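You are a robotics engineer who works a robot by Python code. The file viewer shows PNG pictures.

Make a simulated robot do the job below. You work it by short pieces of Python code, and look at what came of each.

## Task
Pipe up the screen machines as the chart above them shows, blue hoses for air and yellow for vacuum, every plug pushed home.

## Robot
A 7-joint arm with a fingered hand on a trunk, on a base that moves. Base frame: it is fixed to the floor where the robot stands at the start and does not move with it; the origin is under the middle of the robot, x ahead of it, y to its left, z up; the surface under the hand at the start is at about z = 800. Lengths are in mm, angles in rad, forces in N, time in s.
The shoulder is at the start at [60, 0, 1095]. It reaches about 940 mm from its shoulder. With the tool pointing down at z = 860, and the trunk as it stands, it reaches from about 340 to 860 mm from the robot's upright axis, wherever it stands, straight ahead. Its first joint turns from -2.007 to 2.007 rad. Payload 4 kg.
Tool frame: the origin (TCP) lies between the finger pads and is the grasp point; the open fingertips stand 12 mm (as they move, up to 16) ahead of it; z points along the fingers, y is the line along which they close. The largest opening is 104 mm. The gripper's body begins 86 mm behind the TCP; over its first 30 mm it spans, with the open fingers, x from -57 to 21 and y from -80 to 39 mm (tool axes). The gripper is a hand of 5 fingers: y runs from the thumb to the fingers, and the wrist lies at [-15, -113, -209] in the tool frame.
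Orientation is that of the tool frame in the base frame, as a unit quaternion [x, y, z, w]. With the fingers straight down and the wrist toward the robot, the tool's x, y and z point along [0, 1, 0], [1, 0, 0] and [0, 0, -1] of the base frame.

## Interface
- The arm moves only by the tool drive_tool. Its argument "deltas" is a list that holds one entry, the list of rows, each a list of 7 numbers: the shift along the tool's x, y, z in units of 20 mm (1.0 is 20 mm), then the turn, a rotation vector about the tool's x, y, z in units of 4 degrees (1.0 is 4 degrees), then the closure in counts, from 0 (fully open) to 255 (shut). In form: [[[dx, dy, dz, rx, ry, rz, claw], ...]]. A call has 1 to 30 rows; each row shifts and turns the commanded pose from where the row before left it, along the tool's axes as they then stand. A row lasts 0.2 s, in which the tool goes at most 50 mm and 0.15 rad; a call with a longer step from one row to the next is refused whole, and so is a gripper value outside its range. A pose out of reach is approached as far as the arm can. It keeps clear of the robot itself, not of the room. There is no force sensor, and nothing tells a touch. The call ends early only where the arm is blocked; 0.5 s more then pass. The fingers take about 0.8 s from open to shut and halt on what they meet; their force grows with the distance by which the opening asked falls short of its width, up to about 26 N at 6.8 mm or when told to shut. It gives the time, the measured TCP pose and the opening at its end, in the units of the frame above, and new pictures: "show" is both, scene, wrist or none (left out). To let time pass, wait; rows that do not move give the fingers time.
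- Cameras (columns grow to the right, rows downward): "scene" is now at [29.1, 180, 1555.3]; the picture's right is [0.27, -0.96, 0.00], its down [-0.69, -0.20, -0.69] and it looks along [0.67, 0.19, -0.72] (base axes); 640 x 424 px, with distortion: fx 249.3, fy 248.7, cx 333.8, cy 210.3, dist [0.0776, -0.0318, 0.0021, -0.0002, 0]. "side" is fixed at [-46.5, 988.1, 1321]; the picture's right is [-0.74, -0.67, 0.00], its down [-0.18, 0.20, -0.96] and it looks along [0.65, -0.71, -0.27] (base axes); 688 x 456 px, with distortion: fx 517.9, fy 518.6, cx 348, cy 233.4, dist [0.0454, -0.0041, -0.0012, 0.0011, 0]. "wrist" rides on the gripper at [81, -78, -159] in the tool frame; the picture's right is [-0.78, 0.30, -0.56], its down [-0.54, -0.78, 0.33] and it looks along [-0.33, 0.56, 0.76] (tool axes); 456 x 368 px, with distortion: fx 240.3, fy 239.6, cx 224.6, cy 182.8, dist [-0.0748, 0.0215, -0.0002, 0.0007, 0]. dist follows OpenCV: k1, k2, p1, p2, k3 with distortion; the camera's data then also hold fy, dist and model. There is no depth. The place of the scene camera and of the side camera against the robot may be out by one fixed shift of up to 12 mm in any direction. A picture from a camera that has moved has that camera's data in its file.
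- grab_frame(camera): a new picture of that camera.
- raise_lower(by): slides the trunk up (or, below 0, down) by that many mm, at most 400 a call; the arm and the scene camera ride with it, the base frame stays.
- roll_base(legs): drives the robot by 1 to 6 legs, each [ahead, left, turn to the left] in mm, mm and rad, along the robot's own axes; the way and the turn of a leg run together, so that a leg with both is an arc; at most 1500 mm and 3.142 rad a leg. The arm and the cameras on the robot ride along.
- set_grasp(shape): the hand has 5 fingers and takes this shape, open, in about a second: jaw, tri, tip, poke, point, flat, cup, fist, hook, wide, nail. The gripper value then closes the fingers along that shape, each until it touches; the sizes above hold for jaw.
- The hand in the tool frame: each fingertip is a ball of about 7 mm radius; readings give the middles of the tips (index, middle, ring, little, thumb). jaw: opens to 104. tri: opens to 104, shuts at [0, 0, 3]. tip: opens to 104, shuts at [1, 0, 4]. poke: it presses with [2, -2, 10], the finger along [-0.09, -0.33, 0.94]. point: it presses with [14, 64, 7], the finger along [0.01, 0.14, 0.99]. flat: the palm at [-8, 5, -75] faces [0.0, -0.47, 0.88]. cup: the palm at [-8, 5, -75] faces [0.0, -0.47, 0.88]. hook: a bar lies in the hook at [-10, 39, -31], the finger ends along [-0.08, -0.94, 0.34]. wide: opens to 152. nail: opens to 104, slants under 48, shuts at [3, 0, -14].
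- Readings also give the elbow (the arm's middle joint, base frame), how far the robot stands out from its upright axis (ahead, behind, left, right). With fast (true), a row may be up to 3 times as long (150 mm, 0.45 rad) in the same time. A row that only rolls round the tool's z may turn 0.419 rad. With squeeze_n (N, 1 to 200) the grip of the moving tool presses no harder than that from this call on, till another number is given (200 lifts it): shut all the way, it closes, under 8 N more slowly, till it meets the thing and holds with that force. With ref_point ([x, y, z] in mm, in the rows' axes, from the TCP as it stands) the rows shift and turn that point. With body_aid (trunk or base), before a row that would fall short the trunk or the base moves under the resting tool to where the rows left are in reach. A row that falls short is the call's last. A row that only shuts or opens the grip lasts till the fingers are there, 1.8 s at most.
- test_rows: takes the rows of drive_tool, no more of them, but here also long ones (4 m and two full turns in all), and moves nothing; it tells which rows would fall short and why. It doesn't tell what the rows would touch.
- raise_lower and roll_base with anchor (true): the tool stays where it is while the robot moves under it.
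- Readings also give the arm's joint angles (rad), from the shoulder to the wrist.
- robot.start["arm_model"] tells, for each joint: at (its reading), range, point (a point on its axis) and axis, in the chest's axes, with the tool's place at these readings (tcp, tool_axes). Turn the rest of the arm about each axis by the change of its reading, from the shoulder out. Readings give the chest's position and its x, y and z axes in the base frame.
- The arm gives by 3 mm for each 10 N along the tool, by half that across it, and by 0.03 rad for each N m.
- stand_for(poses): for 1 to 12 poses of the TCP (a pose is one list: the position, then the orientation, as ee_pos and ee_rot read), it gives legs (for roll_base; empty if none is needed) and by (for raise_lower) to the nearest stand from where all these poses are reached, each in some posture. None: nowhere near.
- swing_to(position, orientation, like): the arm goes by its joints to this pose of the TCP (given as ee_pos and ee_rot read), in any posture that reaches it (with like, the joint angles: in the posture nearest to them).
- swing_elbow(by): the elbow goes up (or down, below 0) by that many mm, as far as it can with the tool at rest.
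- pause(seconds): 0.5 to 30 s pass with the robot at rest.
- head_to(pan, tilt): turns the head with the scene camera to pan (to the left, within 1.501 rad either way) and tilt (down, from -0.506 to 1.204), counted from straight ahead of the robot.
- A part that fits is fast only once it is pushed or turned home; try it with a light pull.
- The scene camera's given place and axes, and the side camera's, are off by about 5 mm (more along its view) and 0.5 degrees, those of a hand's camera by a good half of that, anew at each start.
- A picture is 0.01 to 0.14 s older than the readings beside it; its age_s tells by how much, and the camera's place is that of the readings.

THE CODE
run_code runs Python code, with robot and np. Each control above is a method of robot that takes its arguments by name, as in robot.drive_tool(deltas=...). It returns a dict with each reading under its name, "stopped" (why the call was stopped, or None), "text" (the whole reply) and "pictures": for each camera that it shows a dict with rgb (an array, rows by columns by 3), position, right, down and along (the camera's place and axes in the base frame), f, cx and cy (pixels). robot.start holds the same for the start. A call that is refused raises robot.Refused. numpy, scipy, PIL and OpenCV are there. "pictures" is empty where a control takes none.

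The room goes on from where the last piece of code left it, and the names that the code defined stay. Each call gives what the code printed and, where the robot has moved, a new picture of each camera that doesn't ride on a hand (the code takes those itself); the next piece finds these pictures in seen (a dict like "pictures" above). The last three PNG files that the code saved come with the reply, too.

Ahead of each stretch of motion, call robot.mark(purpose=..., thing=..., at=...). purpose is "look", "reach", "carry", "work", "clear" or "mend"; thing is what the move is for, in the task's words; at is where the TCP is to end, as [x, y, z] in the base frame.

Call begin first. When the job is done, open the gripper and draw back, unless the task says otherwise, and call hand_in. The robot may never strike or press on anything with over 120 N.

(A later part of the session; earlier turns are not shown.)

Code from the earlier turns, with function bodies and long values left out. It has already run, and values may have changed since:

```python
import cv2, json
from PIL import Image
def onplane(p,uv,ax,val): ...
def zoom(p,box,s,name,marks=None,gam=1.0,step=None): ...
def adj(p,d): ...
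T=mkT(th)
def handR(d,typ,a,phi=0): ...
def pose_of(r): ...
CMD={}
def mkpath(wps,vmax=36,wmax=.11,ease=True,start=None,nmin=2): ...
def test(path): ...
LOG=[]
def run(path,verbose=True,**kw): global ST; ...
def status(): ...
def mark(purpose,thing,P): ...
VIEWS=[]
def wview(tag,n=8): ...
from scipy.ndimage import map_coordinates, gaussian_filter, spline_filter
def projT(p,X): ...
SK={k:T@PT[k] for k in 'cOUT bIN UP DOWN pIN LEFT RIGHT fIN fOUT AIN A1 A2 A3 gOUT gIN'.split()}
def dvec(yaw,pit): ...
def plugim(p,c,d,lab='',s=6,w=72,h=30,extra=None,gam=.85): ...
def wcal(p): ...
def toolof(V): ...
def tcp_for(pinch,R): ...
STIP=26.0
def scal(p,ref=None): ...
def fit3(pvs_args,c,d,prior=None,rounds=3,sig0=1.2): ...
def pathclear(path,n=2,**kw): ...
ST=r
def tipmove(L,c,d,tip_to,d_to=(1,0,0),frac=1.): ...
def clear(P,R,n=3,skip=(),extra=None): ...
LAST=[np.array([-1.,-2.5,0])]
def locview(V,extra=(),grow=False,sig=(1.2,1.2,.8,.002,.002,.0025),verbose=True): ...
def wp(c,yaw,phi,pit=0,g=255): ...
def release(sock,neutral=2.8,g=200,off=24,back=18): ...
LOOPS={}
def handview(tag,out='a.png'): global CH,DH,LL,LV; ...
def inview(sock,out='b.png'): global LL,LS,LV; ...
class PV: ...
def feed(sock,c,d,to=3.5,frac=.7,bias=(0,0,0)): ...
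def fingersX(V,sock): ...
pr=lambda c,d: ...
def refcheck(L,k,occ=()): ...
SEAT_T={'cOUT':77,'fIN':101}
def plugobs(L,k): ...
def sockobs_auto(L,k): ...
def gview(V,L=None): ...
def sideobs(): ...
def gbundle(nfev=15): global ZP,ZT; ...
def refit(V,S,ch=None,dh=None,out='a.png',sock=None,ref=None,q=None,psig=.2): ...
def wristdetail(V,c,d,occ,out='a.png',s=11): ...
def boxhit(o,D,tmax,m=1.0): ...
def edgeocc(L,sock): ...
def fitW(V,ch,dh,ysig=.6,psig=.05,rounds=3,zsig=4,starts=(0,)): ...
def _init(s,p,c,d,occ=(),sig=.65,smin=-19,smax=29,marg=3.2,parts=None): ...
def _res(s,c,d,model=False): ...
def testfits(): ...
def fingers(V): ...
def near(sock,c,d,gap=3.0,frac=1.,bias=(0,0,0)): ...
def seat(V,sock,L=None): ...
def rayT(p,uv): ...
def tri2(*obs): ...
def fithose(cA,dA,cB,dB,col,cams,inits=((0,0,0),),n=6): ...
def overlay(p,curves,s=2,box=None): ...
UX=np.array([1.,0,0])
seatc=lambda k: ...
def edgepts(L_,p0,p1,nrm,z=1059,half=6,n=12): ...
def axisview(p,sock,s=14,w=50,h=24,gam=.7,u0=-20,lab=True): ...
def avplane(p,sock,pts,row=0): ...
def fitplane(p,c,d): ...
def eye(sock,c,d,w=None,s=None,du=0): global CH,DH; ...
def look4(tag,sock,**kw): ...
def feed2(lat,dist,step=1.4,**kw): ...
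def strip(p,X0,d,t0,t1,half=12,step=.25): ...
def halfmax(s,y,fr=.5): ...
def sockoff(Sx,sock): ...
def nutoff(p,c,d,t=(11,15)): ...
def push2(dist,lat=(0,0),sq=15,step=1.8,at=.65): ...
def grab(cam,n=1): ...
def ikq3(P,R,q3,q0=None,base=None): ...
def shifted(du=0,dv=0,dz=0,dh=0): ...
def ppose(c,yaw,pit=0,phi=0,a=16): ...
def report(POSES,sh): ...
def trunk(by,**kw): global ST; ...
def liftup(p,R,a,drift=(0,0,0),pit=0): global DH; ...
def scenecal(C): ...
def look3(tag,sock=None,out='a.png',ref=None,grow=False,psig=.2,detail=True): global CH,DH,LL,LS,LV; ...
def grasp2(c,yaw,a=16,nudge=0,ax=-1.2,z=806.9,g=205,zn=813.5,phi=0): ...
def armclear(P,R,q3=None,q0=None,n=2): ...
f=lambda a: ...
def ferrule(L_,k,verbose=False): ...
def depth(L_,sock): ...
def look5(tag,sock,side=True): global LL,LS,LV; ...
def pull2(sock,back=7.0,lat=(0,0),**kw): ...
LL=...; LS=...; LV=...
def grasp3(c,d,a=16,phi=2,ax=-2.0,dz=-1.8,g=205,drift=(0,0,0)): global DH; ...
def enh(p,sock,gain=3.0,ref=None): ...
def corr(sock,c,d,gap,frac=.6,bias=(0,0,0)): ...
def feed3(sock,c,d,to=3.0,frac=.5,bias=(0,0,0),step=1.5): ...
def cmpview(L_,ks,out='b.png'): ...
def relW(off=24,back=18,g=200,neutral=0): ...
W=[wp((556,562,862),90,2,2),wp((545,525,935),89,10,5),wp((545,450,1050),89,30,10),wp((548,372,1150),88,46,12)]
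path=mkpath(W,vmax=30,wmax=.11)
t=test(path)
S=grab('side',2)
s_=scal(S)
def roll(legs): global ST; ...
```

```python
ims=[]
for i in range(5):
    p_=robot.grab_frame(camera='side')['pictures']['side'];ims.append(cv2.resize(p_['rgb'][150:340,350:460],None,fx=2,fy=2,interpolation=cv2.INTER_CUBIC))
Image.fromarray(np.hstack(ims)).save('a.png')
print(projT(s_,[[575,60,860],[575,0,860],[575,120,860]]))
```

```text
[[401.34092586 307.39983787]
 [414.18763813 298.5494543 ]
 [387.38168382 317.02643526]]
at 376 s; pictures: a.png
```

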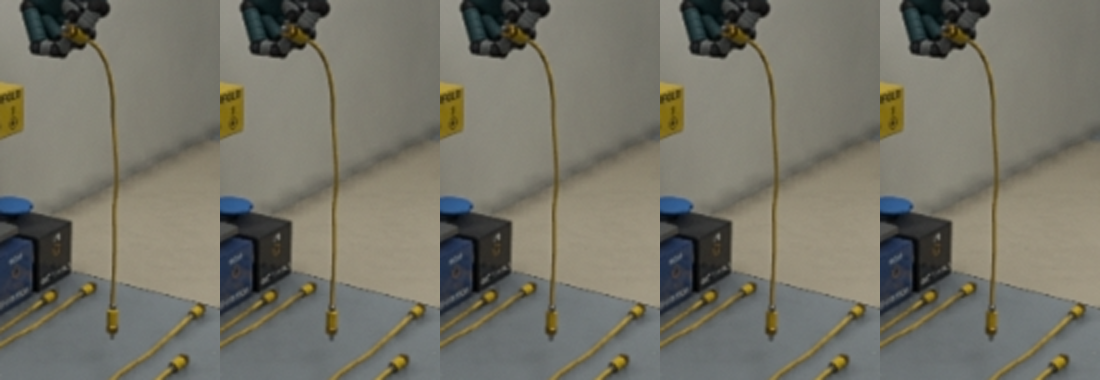

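```python
sk=SK['gOUT']
W=[wp((604,90,1150),84,50,10),wp((648,108,1100),70,55,8),wp((706,148,1045),36,60,3),wp((738,171,1019),8,62),wp(sk-[STIP+18,0,0],0,62)]
path=mkpath(W,vmax=24,wmax=.10);print(len(path),pathclear(path,4,extra=LOOPS));t=test(path);print(t)
if t.startswith('every') and pathclear(path,1,extra=LOOPS)[0][0]>5:
    run(path);c,d=look4('gOUT_18','gOUT',grow=False)
```

```text
20 [(35.3, 'thIP', 'trap', 19), (39.1, 'iDIP', 'trap', 18), (45.9, 'iPIP', 'trap', 17), (50.6, 'iPIP', 'trap', 16)]
every row is in reach
fingertips at the last pose, as now bent (base frame): [[728.0, 267.0, 1007.0], [707.0, 234.0, 1036.0], [689.0, 232.0, 1039.0], [677.0, 228.0, 1040.0], [725.0, 276.0, 1027.0]]
t 380.1 P [ 755.2  187.7 1009.2] err [-1.   1.   0.6] roterr [-0.29 -0.05  0.39] gap 5.3 idx [4.7, 9.3, -13.0] th [2.4, -12.8, -14.9] q [-0.48  0.95 -1.    1.47  1.32  1.28  0.98] elb [ 423.  260. 1335.]
loc gOUT_18 specks 8 matched 4 shift [-0.07 -0.   -0.11] [ 0.01 -0.   -0.01] rms px 0.1
   offset [ 0.59 -1.24 -0.12]
wrist inhand [  3.   -1.8 -10.9] [0.96  0.016 0.278] tip [-17.9   2.7   0.8] yaw,pit [-0. -1.]
both inhand [  3.4  -2.  -11.2] [ 0.99  -0.058  0.125] tip [-17.9  -0.3   4.9] yaw,pit [-6.  7.]
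sd [0.13 0.14 0.16 0.01 0.01] [6.3, 2.6] tips apart 22.3 mid [  3.6  -1.8 -14. ]
real err [-0.7  1.8  1. ]
at 381 s; pictures: scene, side, c.png, a.png
```

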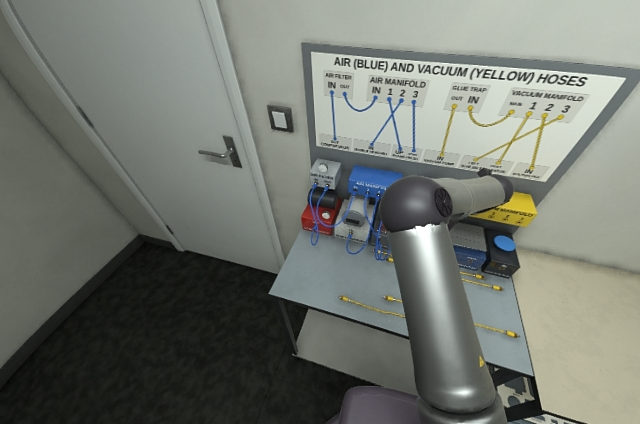

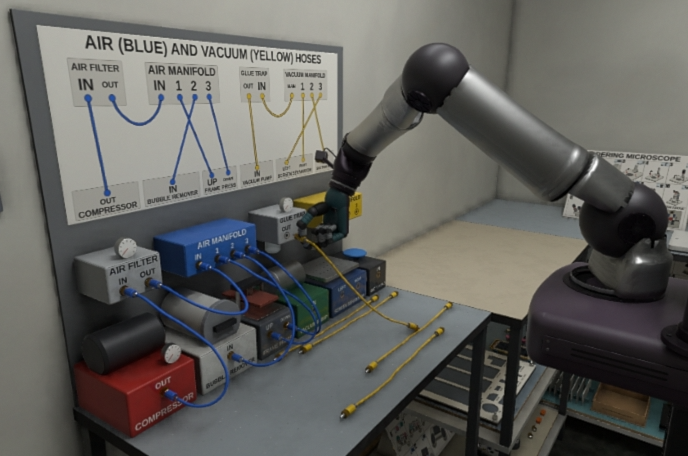

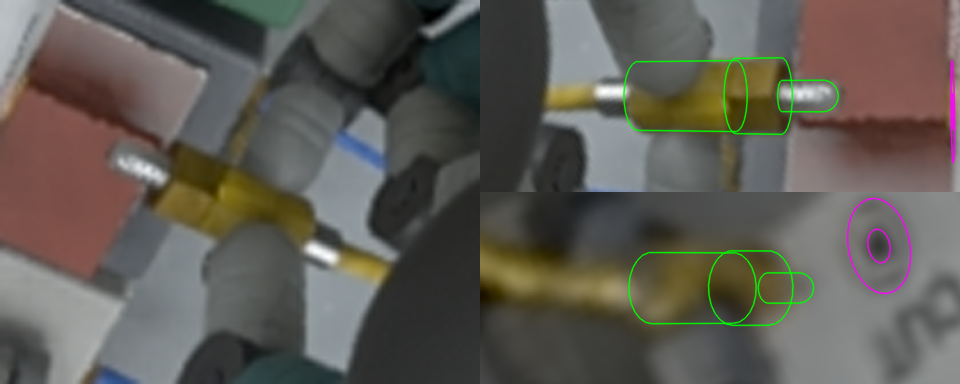

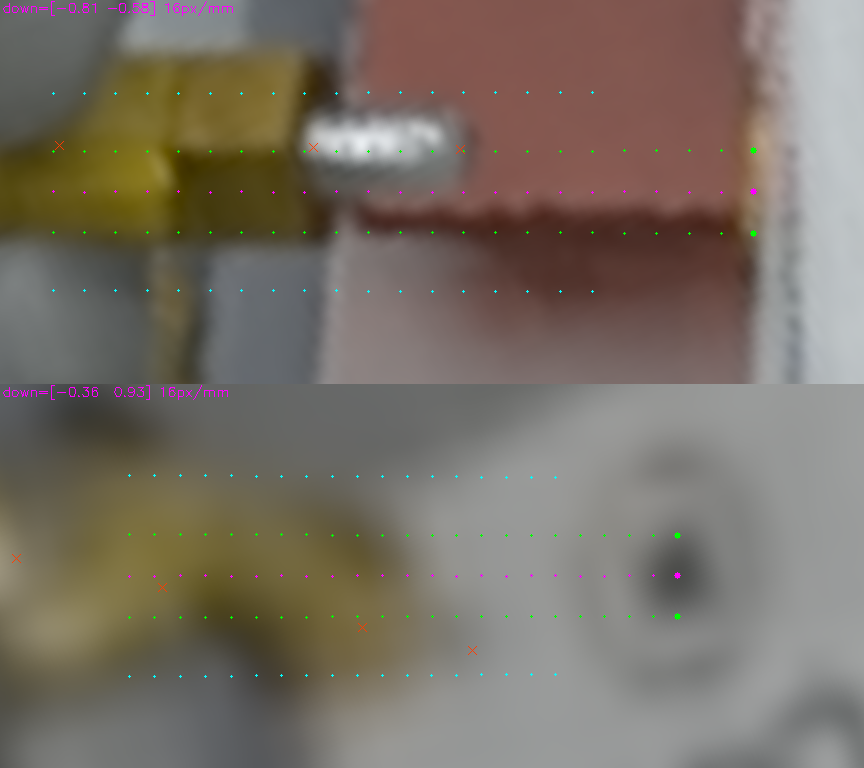

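```python
P1,R1=tipmove(LL,c,d,SK['gOUT']+[13,0,0],frac=.8);print(clear(P1-(CMD['P']-toolof(LL)[0]),R1,4,extra=LOOPS))
mark('work','push the yellow plug home in glue trap OUT',SK['gOUT']-[16,-10,6])
near('gOUT',c,d,gap=4.5,frac=.8,bias=(0,0,0.5));c,d=look4('gOUT_4','gOUT',grow=True)
```

```text
[(2.6, 'thIP', 'trap'), (5.7, 'thMid', 'trap'), (6.1, 'iDIP', 'trap'), (6.4, 'thTip', 'trap')]
[(19.4, 'thIP', 'trap', 4), (21.3, 'thIP', 'trap', 3)]
t 382.5 P [ 765.9  187.7 1007.1] err [-2.   2.9  0.3] roterr [ 0.12 -0.2   0.4 ] gap 5.3 idx [4.7, 9.3, -13.0] th [2.4, -12.8, -14.9] q [-0.39  1.02 -0.97  1.29  1.25  1.42  1.04] elb [ 446.  244. 1317.]
loc gOUT_4 specks 5 matched 2 shift [-0.1   0.05 -0.15] [ 0.02 -0.01 -0.01] rms px 0.23
   offset [ 0.86 -1.82 -0.19]
wrist inhand [  3.6  -1.6 -11.1] [ 0.992 -0.041  0.122] tip [-4.2  0.7 -0.3] yaw,pit [-1.9  0.6]
both inhand [  3.5  -1.7 -11.1] [ 0.992 -0.039  0.124] tip [-4.3  0.7 -0.4] yaw,pit [-1.9  0.5]
sd [0.2  0.2  0.24 0.01 0.02] [4.9, 3.3] tips apart 22.3 mid [  3.6  -1.8 -14. ]
real err [-0.6  3.   1. ]
at 383 s; pictures: scene, side, c.png, a.png
```

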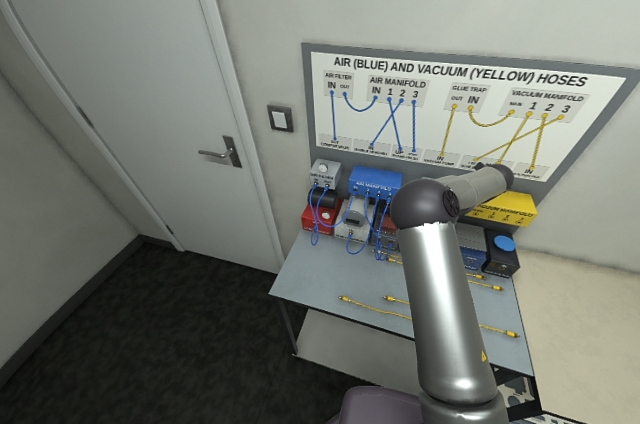

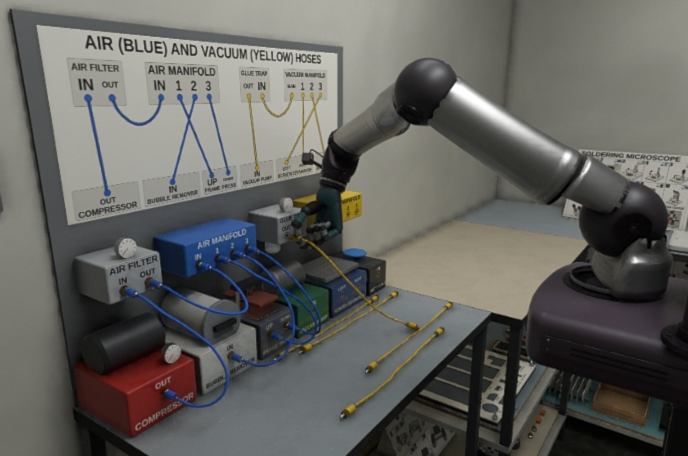

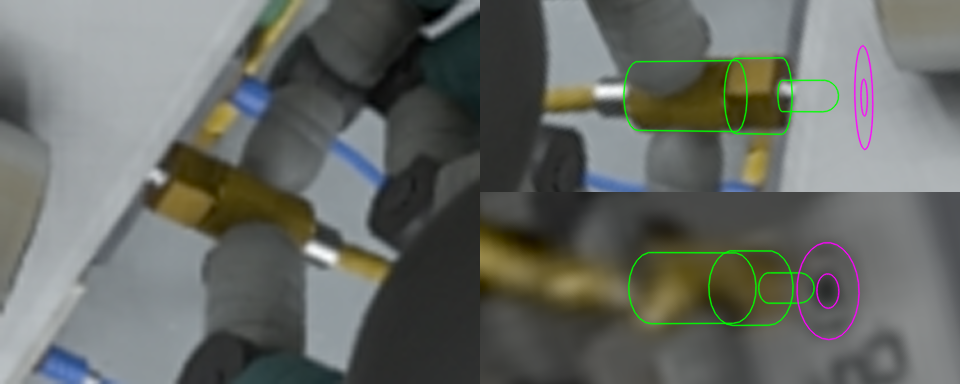

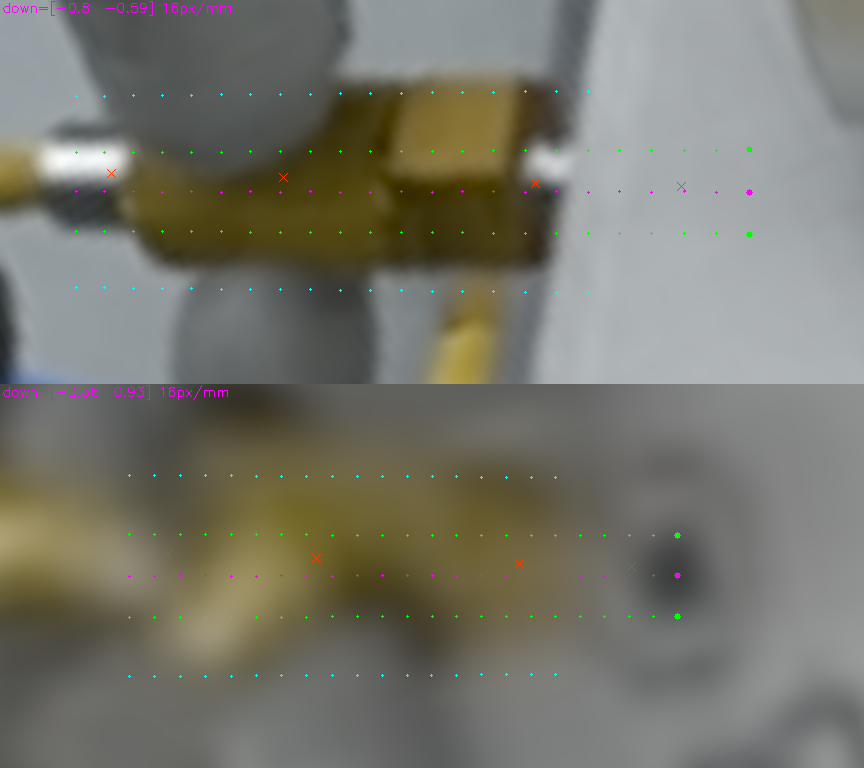

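```python
La=locview(VIEWS[-2]);Lb=LL
def edgepts(L_,p0,p1,nrm,z=1059,half=5,n=6,ch=None):
    q=wcal(L_);g=L_['rgbf'].mean(2) if ch is None else ch(L_['rgbf']);out=[]
    for t in np.linspace(0,1,n):
        P=np.array(p0)*(1-t)+np.array(p1)*t;s=np.linspace(-half,half,51)
        X=np.c_[P[0]+s*nrm[0],P[1]+s*nrm[1],np.full(51,z)];uv=projT(q,X)
        if uv.min()<3 or uv[:,0].max()>452 or uv[:,1].max()>364: continue
        b=map_coordinates(g,[uv[:,1],uv[:,0]],order=1);gr=np.abs(np.gradient(b));i=gr.argmax();w=gr[max(i-4,0):i+5]
        out.append((round(float(P[1] if nrm[0] else P[0])),round(float((s[max(i-4,0):i+5]*w).sum()/w.sum()+(P[0] if nrm[0] else P[1])),1)))
    return out
for L_ in (La,Lb):
    print(L_['tag'],np.round(T@wcal(L_)['position'],1));print(' front',edgepts(L_,(800,115),(800,192),(1,0)));print(' left',edgepts(L_,(806,199),(870,199),(0,1)))
    print(' AM right',edgepts(L_,(806,266),(870,266),(0,1),z=999,ch=lambda a:a[...,2]-a[...,0]),' AM front',edgepts(L_,(800,275),(800,430),(1,0),ch=lambda a:a[...,2]-a[...,0]))
    print({k:ferrule(L_,k) for k in ('A3','A2','A1','DOWN','UP')})
im=cv2.resize(La['rgb'],None,fx=2,fy=2,interpolation=cv2.INTER_CUBIC);Image.fromarray(im).save('b.png')
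Image.fromarray(np.vstack([axisview(wcal(La),'gOUT',s=20,w=30,h=24,gam=.8,u0=-2)])).save('a.png')
```

```text
loc gOUT_18 specks 8 matched 6 shift [0.1  0.05 0.02] [-0.01 -0.   -0.02] rms px 0.1
   offset [ 0.69 -1.21 -0.03]
gOUT_18 [ 793.7   71.9 1161. ]
 front [(115, 797.8), (130, 797.6), (146, 799.8), (161, 799.7), (177, 798.6), (192, 799.4)]
 left [(806, 202.7), (819, 202.7), (832, 203.7), (844, 202.7), (857, 202.8), (870, 202.6)]
 AM right [(806, 270.7), (819, 266.7), (832, 267.4), (844, 270.6), (857, 270.7), (870, 263.8)]  AM front [(275, 797.8), (306, 798.2), (337, 800.2)]
{'A3': (np.float64(-29.4), np.float64(6.4), np.float64(-2.5), 235), 'A2': (np.float64(-29.05), np.float64(6.3), np.float64(-3.0), 227), 'A1': (np.float64(-29.1), np.float64(6.4), np.float64(-3.5), 215), 'DOWN': (np.float64(-26.8), np.float64(17.4), np.float64(-0.5), 73), 'UP': (np.float64(-24.8), np.float64(13.4), np.float64(4.5), 66)}
gOUT_4 [ 829.2   74.4 1153.7]
 front [(115, 798.9), (130, 801.0), (146, 799.3), (161, 801.1), (177, 799.3), (192, 801.1)]
 left [(806, 195.4), (819, 194.4), (832, 202.2), (844, 202.0), (857, 202.0), (870, 201.7)]
 AM right [(806, 264.9), (819, 261.4), (832, 269.1), (844, 268.8), (857, 261.3), (870, 262.5)]  AM front [(275, 801.7), (306, 802.0), (337, 801.4)]
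{'A3': (np.float64(-28.2), np.float64(6.6), np.float64(-2.5), 230), 'A2': (np.float64(-28.15), np.float64(6.5), np.float64(-2.8), 231), 'A1': (np.float64(-28.25), np.float64(6.3), np.float64(-3.5), 232), 'DOWN': (np.float64(-35.75), np.float64(12.5), np.float64(-3.2), 54), 'UP': (np.float64(-28.0), np.float64(4.4), np.float64(4.5), 59)}
at 383 s; pictures: b.png, a.png
```

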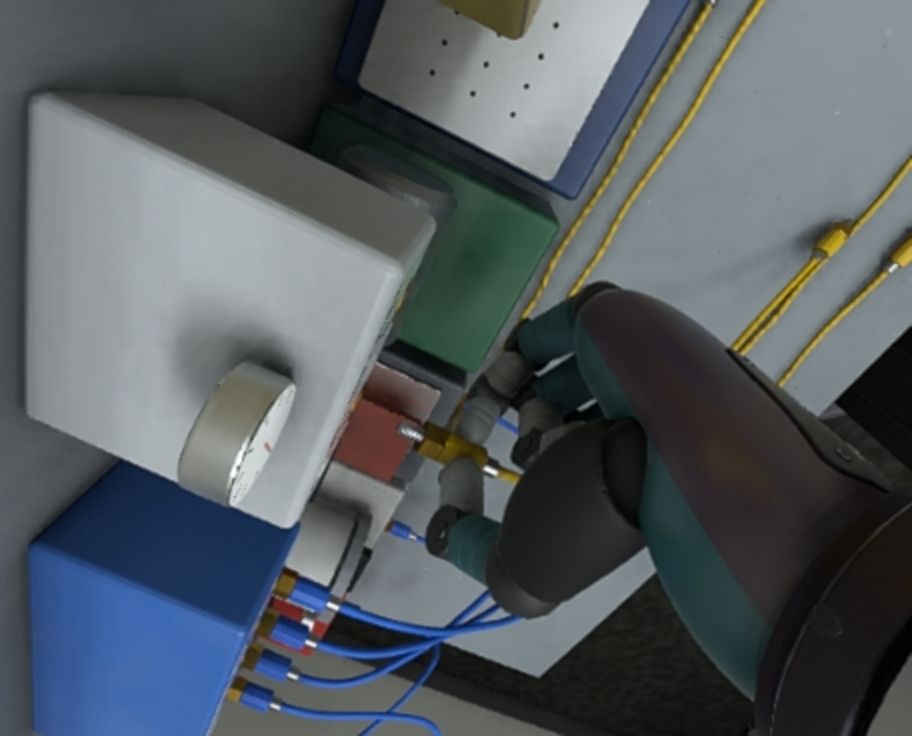

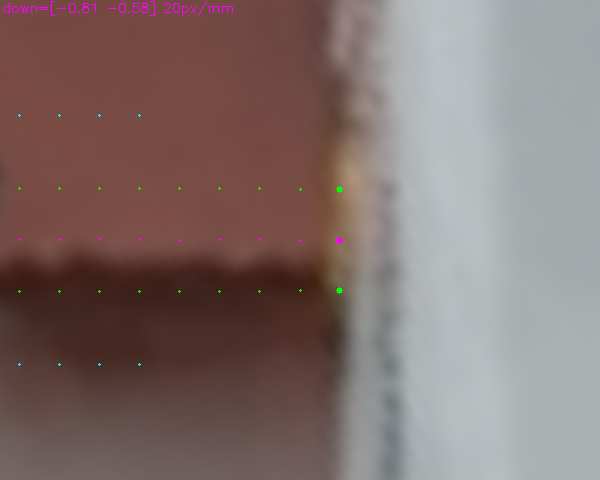

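```python
def nudgeL(off):
    global LL
    LL=adj(LL,np.r_[T.T@np.array(off,float),0,0,0]);LAST[0]=LAST[0]+np.array(off)*[1,1,.3]
# read the wrist line before shifting the view, then carry it along
c1,d1=eye('gOUT',c,d,w=((80,176),(460,173)))
off=np.array([-1.3,.5,0]);nudgeL(off);c1=c1+off
c,d=eye('gOUT',c1,d1,s=((170,554),(520,565)))
feed3('gOUT',c,d,to=2.6,frac=0,bias=(0,0,0));look5('gOUT_f','gOUT')
```

```text
eye tip [-4.3  1.6 -0. ] yaw,pit [-0.4  1.1] inhand [  3.5  -1.8 -11. ] [ 0.988 -0.061  0.142]
eye tip [-5.6  1.9  0.2] yaw,pit [-0.5  1.3] inhand [  3.6  -1.9 -11.2] [ 0.989 -0.062  0.138]
shift [ 0.6 -1.9 -0.2]
t 384.5 P [ 775.2  186.2 1006.7] err [-1.9  3.3  0.1] roterr [-0.02 -0.08  0.45] gap 5.0 idx [4.5, 7.9, -13.1] th [3.6, -12.2, -15.0] q [-0.37  1.03 -0.96  1.25  1.25  1.43  1.06] elb [ 449.  238. 1313.]
loc gOUT_f specks 7 matched 6 shift [-0.02  0.04  0.04] [ 0.   -0.01  0.01] rms px 0.13
   offset [0.13 0.27 0.03]
real err [-2.3  3.4  0.6] tip by in-hand [ 3.2 -0.  -0.3]
seat -6.93 inhand [  2.8  -2.6 -11.9]
ferrule u (seated about -29.7): {'AIN': -29.1, 'bIN': -29.05, 'A1': -29.1, 'A2': -28.75, 'A3': -28.9}
at 385 s; pictures: scene, side, a.png
```

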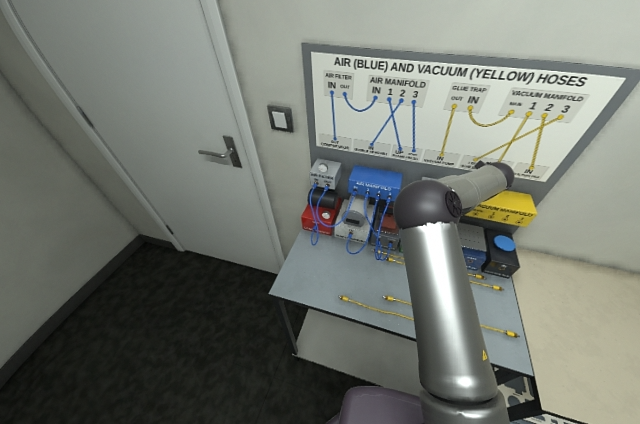

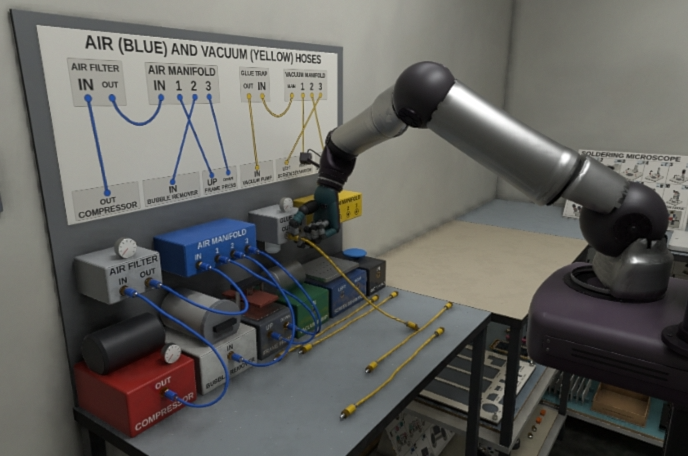

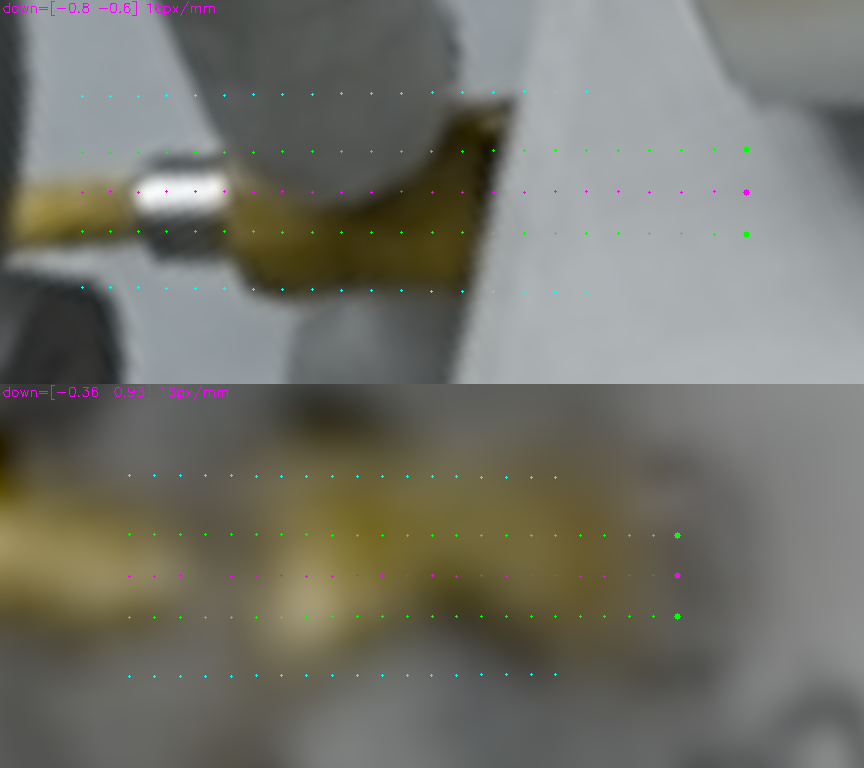

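```python
push2(13.3,(0.9,1.9),sq=15,at=.5);look5('gOUT_p','gOUT')
```

```text
t 386.5 P [ 786.3  185.7 1008.3] err [-4.   1.9 -0.2] roterr [0.16 0.02 0.26] gap 4.3 idx [3.6, 10.0, -13.6] th [1.2, -12.5, -16.3] q [-0.35  1.05 -0.95  1.19  1.24  1.44  1.09] elb [ 457.  233. 1310.]
loc gOUT_p specks 6 matched 4 shift [-0.05 -0.07 -0.17] [ 0.01 -0.01 -0.04] rms px 0.19
   offset [-0.   -1.   -0.16]
real err [-4.8  3.4  1.3] tip by in-hand [14.   0.8  2.2]
seat -0.39 inhand [ -1.7  -1.7 -10.4]
ferrule u (seated about -29.7): {'gOUT': -29.5, 'AIN': -28.25, 'A1': -28.45, 'A2': -28.35, 'A3': -28.35}
at 387 s; pictures: scene, side, a.png
```

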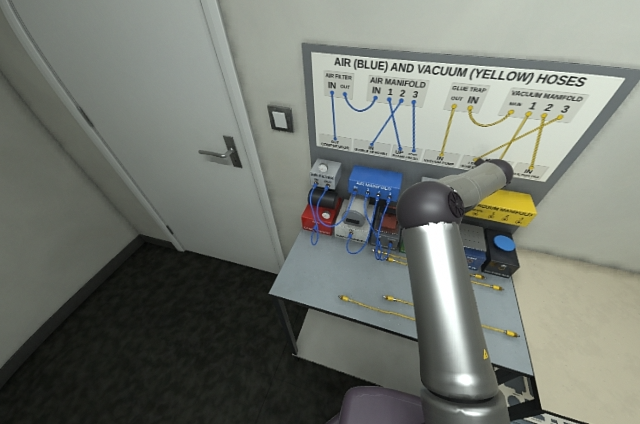

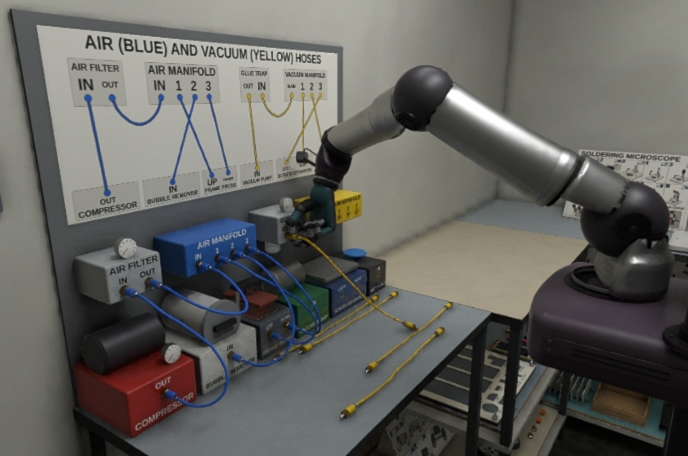

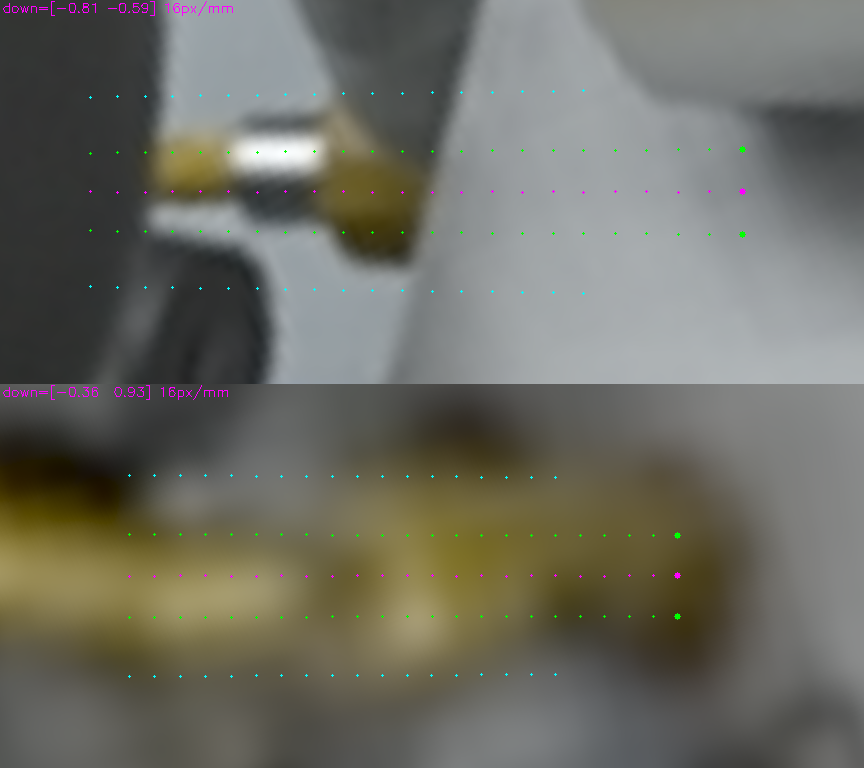

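```python
push2(3.4,(-.8,-1.0),sq=15,step=1.2,at=.5);look5('gOUT_p2','gOUT')
```

```text
t 387.4 P [ 786.5  187.2 1008.9] err [-7.3  4.2  1.4] roterr [ 0.14 -0.08  0.2 ] gap 4.2 idx [4.4, 8.4, -12.7] th [1.1, -12.2, -15.3] q [-0.35  1.06 -0.96  1.18  1.26  1.45  1.09] elb [ 456.  236. 1303.]
loc gOUT_p2 specks 5 matched 4 shift [ 0.12 -0.02 -0.04] [-0.01 -0.01 -0.06] rms px 0.18
   offset [ 0.97 -0.94 -0.09]
real err [-6.3  3.5  1.3] tip by in-hand [15.9  0.   1.2]
seat 0.22 inhand [ -3.   -2.1 -11. ]
ferrule u (seated about -29.7): {'gOUT': -28.85, 'AIN': -27.95, 'A1': -28.6, 'A2': -28.15, 'A3': -28.3}
at 387 s; pictures: scene, side, a.png
```

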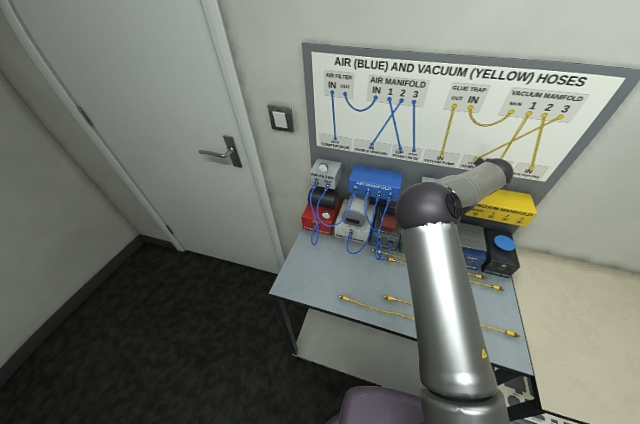

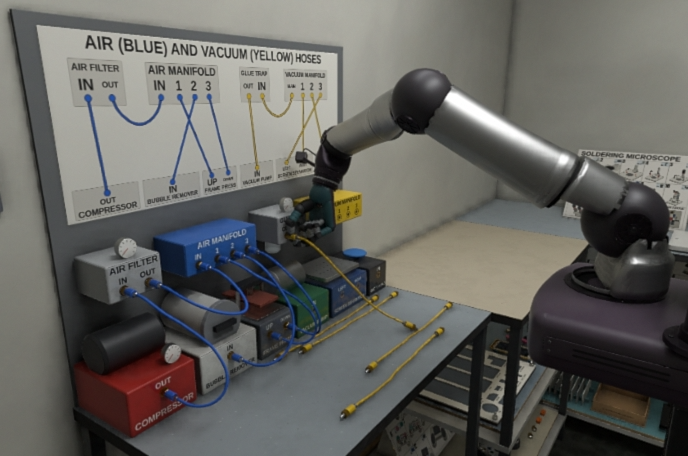

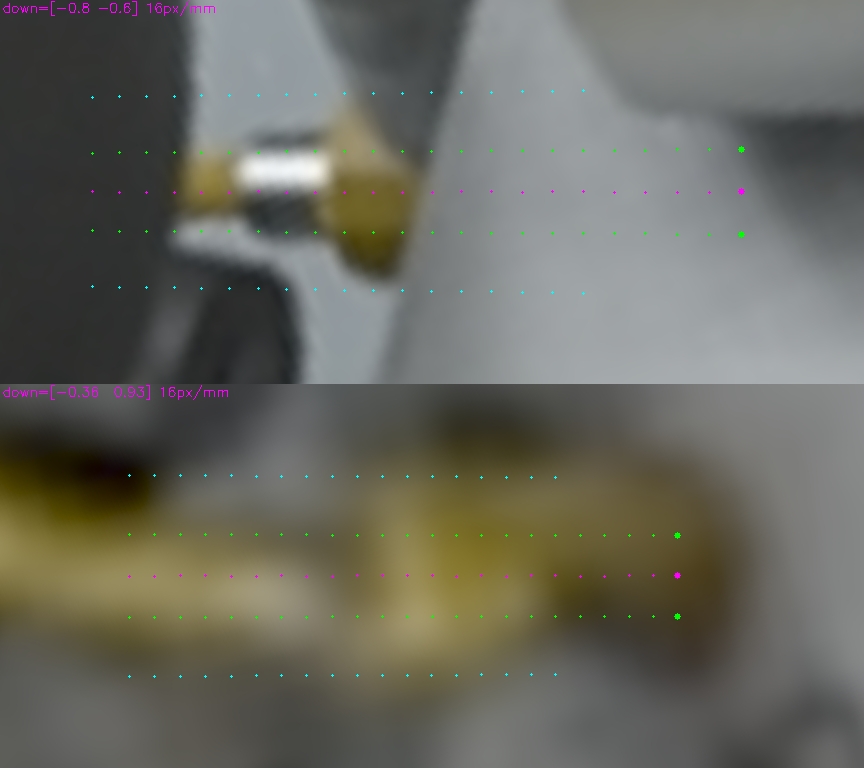

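```python
pull2('gOUT',10.0,(0,-.4))
S=grab('side',3);s_=scal(S);zoom(S,(375,300,440,345),12,'b.png',gam=.8)
```

```text
t 388.4 P [ 784.5  186.2 1007.3] err [0.7 3.1 0.2] roterr [ 0.08 -0.51  0.47] gap 3.7 idx [4.4, 8.4, -12.7] th [3.2, -12.0, -15.6] q [-0.36  1.05 -0.97  1.21  1.26  1.44  1.07] elb [ 454.  235. 1308.]
seat pulled -0.33 tool moved [-3.46  0.29 -0.96] real err [0.2 3.8 0.7]
ferrule u (seated about -29.7): {'gOUT': -29.4, 'AIN': -28.4, 'A1': -28.75, 'A2': -28.8, 'A3': -28.9}
at 388 s; pictures: scene, side, a.png, b.png
```

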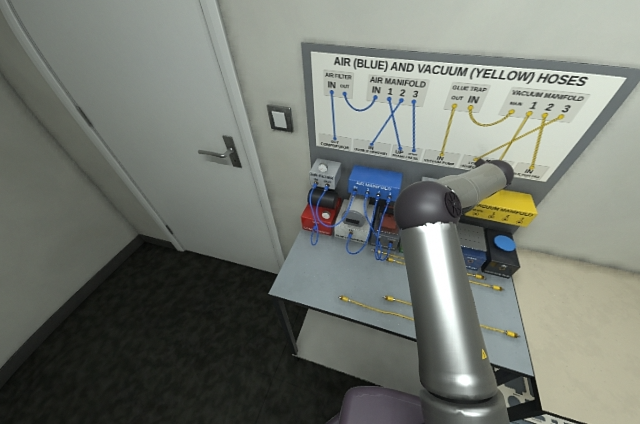

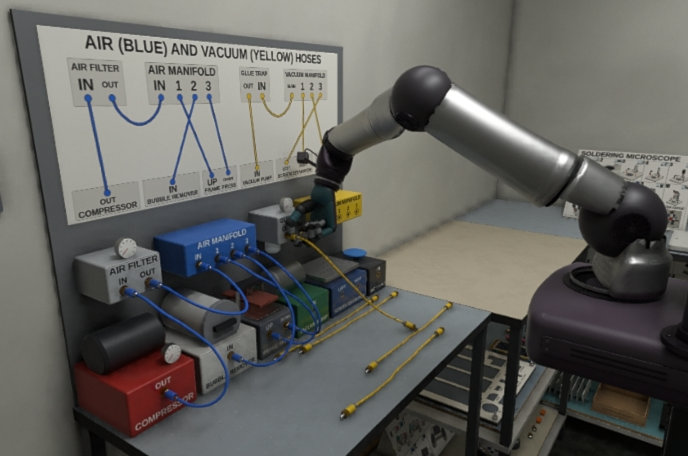

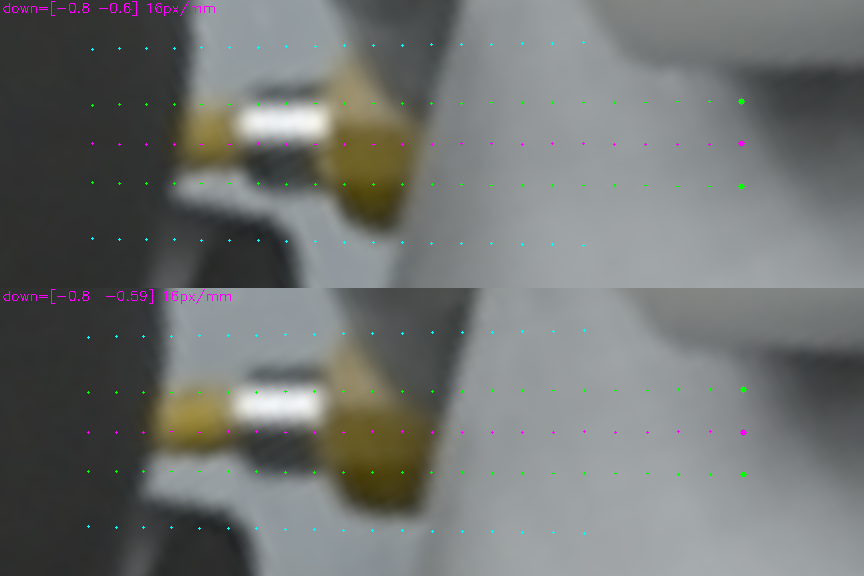

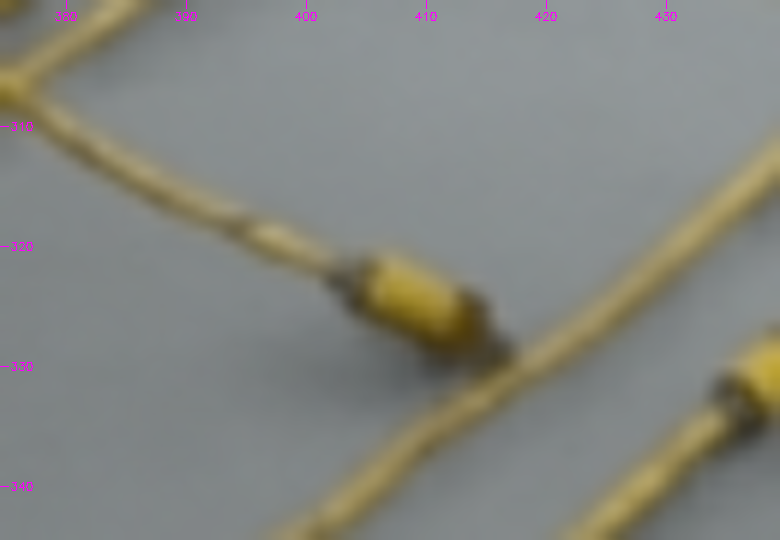

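```python
SEAT_T['gOUT']=ST['time']
def nosedown(s_,uv_c,uv_tip):
    o_,r_=rayT(s_,uv_tip);tip=o_+r_*(802.7-o_[2])/r_[2];o_,r_=rayT(s_,uv_c)
    ts=np.linspace(-60,0,241)+(802.7-o_[2])/r_[2];X=o_+ts[:,None]*r_;D=np.linalg.norm(X-tip,axis=1)
    i=np.argmin(np.abs(D-23.5)+(np.arange(241)>np.argmin(D))*9);c0=X[i];d0=(tip-c0)/np.linalg.norm(tip-c0)
    c,d,sd_,e=fit3([(s_,[])],c0,d0,prior=lambda c,d:[((c+d*23.5)[2]-802.7)/.5],rounds=4)
    for a,b in((c0,d0),(c,d)): print(np.round(a,1),np.round(np.degrees([np.arctan2(b[1],b[0]),np.arcsin(b[2])]),1))
    return c,d
c,d=nosedown(s_,(409,324.5),(416.2,329.3))
C=grab('scene',3);print(projT(C,c))
Image.fromarray(plugim(s_,c,d,s=8,w=80,h=50)).save('a.png')
print(np.round(onplane(wcal(LL),projT(wcal(LL),c)[0],2,c[2])))
Image.fromarray(plugim(wcal(LL),c,d,s=8,w=80,h=50)).save('b.png')
```

```text
[562.   46.1 817.3] [-125.7  -38.5]
[564.7  45.8 815.7] [-121.3  -33.4]
[[453.13026303 306.88870283]]
[[554. 117. 816.]]
at 388 s; pictures: a.png, b.png
```

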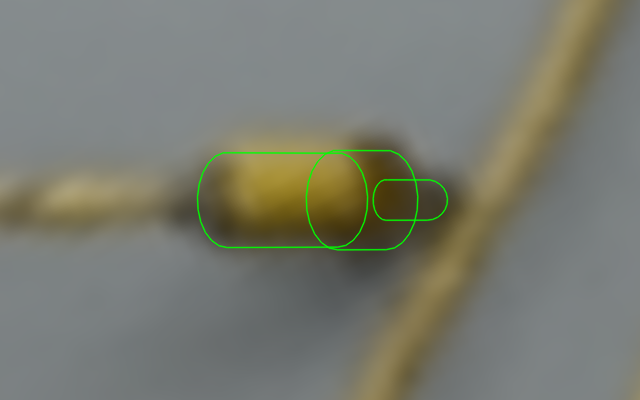

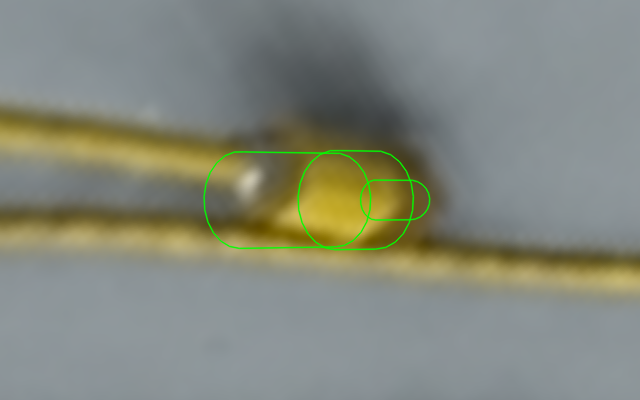

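```python
def look_nd(tag,cB,dB,s_):
    global LV,LL,LS
    LV=wview(tag,5);LL=locview(LV,grow=True);q=wcal(LL)
    c,d,sd_,e=fit3([(q,fingers(LL)),(s_,[])],cB,dB,prior=lambda c,d:[((c+d*23.5)[2]-802.7)/1.],rounds=5,sig0=2)
    print(np.round(c,1),np.round(np.degrees([np.arctan2(d[1],d[0]),np.arcsin(d[2])]),1),np.round(sd_,2),e,'tip',np.round(c+d*23.5,1))
    Image.fromarray(np.hstack([plugim(q,c,d,s=6,w=80,h=50),plugim(s_,c,d,s=6,w=80,h=50)])).save('a.png')
    Image.fromarray(cv2.resize(LV['rgb'],None,fx=2,fy=2,interpolation=cv2.INTER_CUBIC)).save('b.png');return c,d
cB,dB=np.array([564,44.5,816]),dvec(np.radians(-128),np.radians(-34))
hb=fithose(seatc('gOUT'),UX,cB,dB,'Y',[s_],inits=((0,0,0),));print(np.round(hb[::6]));LOOPS['Y3']=(hb[:54],2.5)
Rg=handR(dB,'A',16,6);Pg=tcp_for(cB-dB*1.5,Rg);Ph=Pg-Rg[:,2]*16+[0,0,16]-Rg[:,1]*4
mark('clear','let go of the plug in glue trap OUT',CMD['P']+[-20,-25,15])
W=release('gOUT',neutral=1.5);W[1]=(W[1][0]+[0,0,8],W[1][1],200)
Rm=handR(dvec(np.radians(-62),np.radians(-14)),'A',16,34)
path=mkpath(W+[((660,68,1010),Rm,200),(Ph+[6,-14,50],Rg,205),(Ph,Rg,205)],vmax=36,wmax=.125)
path=[(p,r,200 if i<len(path)-6 else 205) for i,(p,r,g) in enumerate(path)]
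print(len(path),pathclear(path,4,extra=LOOPS));t=test(path);print(t)
if t.startswith('every') and pathclear(path,1,extra=LOOPS)[0][0]>1:
    mark('reach','free plug of the yellow hose from glue trap OUT',Pg)
    run(path);c,d=look_nd('hoverY3R',cB,dB,s_)
```

```text
[[ 767.  177. 1015.]
 [ 737.  175. 1010.]
 [ 713.  172.  996.]
 [ 693.  166.  976.]
 [ 674.  157.  953.]
 [ 657.  145.  929.]
 [ 640.  131.  904.]
 [ 624.  115.  879.]
 [ 606.   96.  857.]
 [ 587.   74.  839.]]
23 [(4.3, 'thIP', 'trap', 0), (20.4, 'iDIP', 'trap', 1), (32.3, 'rDIP', 'Y3', 22), (33.4, 'iTip', 'Y3', 2)]
every row is in reach
fingertips at the last pose, as now bent (base frame): [[538.0, 123.0, 846.0], [554.0, 112.0, 884.0], [562.0, 122.0, 898.0], [568.0, 129.0, 907.0], [569.0, 102.0, 850.0]]
t 395.2 P [568.7  46.8 837.2] err [0.5 2.  2. ] roterr [-0.17 -0.19  0.7 ] gap 20.6 idx [2.4, 16.9, -14.6] th [2.5, -17.7, -15.4] q [-0.3   1.32 -1.07  1.64  1.3   1.69  2.54] elb [ 495.  229. 1220.]
loc hoverY3R specks 15 matched 10 shift [ 0.16  0.43 -0.63] [ 0.03  0.01 -0.14] rms px 0.32
   offset [ 0.73 -0.4  -0.62]
[567.2  42.6 814.4] [-135.4  -30.8] [0.17 0.19 0.18 0.02 0.01] [11.1, 4.9] tip [552.8  28.5 802.4]
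at 395 s; pictures: scene, side, a.png, b.png
```

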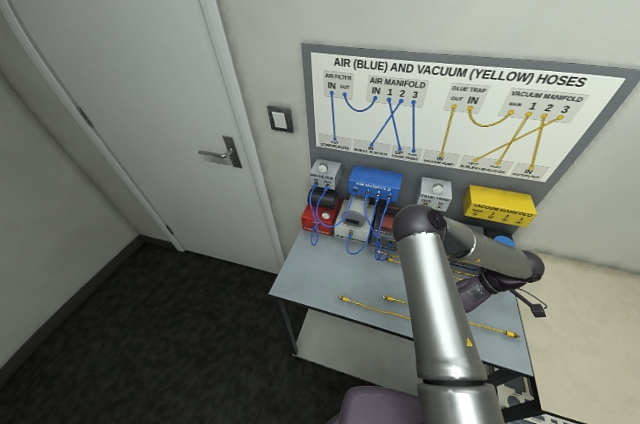

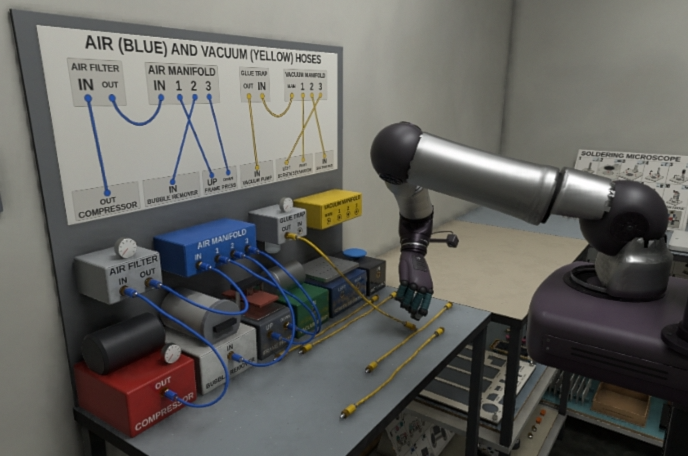

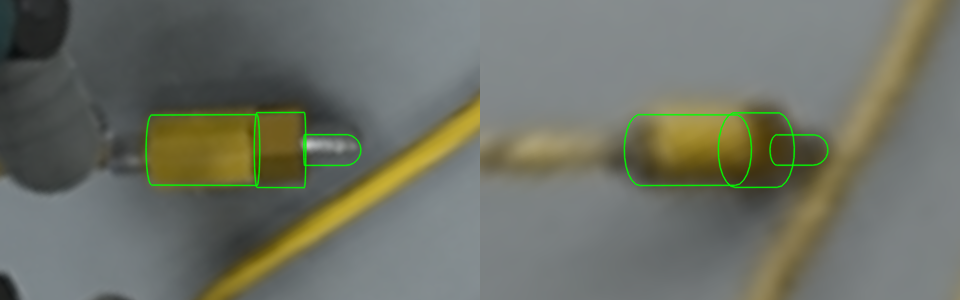

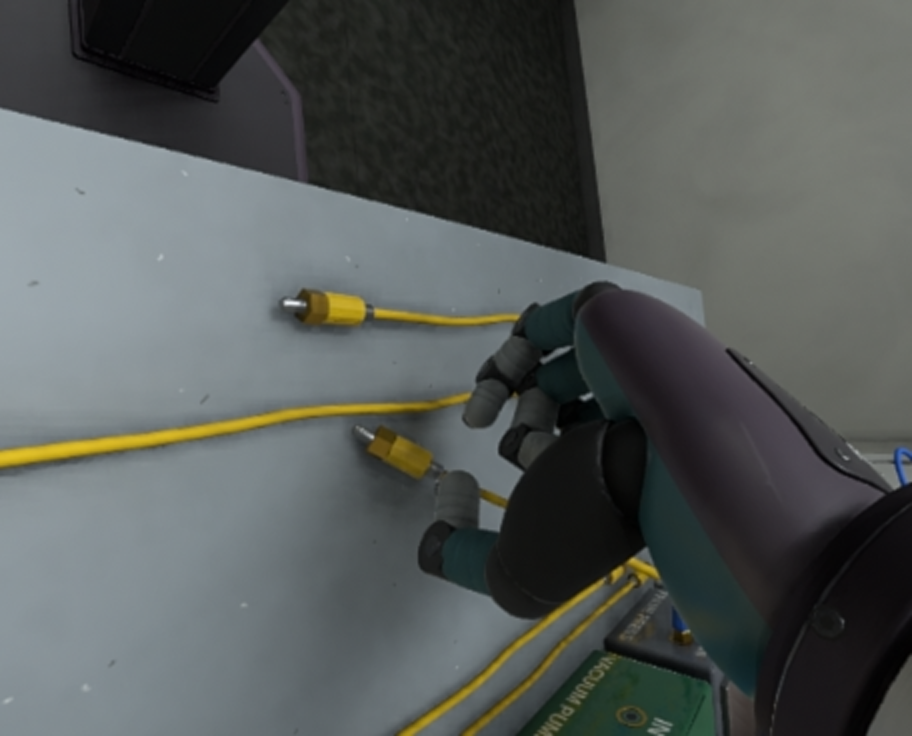

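```python
p,R=grasp3(c,dvec(np.radians(-134),np.radians(-31)),phi=3,dz=-1.2)
mark('carry','yellow hose plug to vacuum pump IN',SK['pIN']-[30,-12,8])
liftup(p,R,16,drift=(6,2,0));c,d=handview('holdY3R')
```

```text
[(5.9, 'lDIP', 'Y3', 5), (8.0, 'rDIP', 'Y3', 4), (11.4, 'rDIP', 'Y3', 3)]
every row is in reach
fingertips at the last pose, as now bent (base frame): [[5
t 398.2 P [572.5  46.  802.1] err [ 0.3 -2.1 -0.9] roterr [ 0.09 -0.29  0.01] gap 8.3 idx [4.2, 10.5, -14.5] th [2.7, -12.3, -16.0] q [-0.26  1.4  -1.02  1.57  1.35  1.68  2.66] elb [ 505.  220. 1195.]
t 399.7 P [576.6  48.6 829.4] err [-1.7 -1.5 -2.6] roterr [ 0.24 -0.36  0.02] gap 7.5 idx [3.2, 9.8, -12.9] th [2.7, -12.3, -16.0] q [-0.28  1.34 -1.04  1.58  1.31  1.7   2.68] elb [ 500.  225. 1213.]
inhand [  3.   -1.1 -13.9] [ 0.962 -0.047  0.269] [3.9] mid [  3.   -1.2 -14.4] apart 22.3
at 400 s; pictures: scene, side, a.png
```

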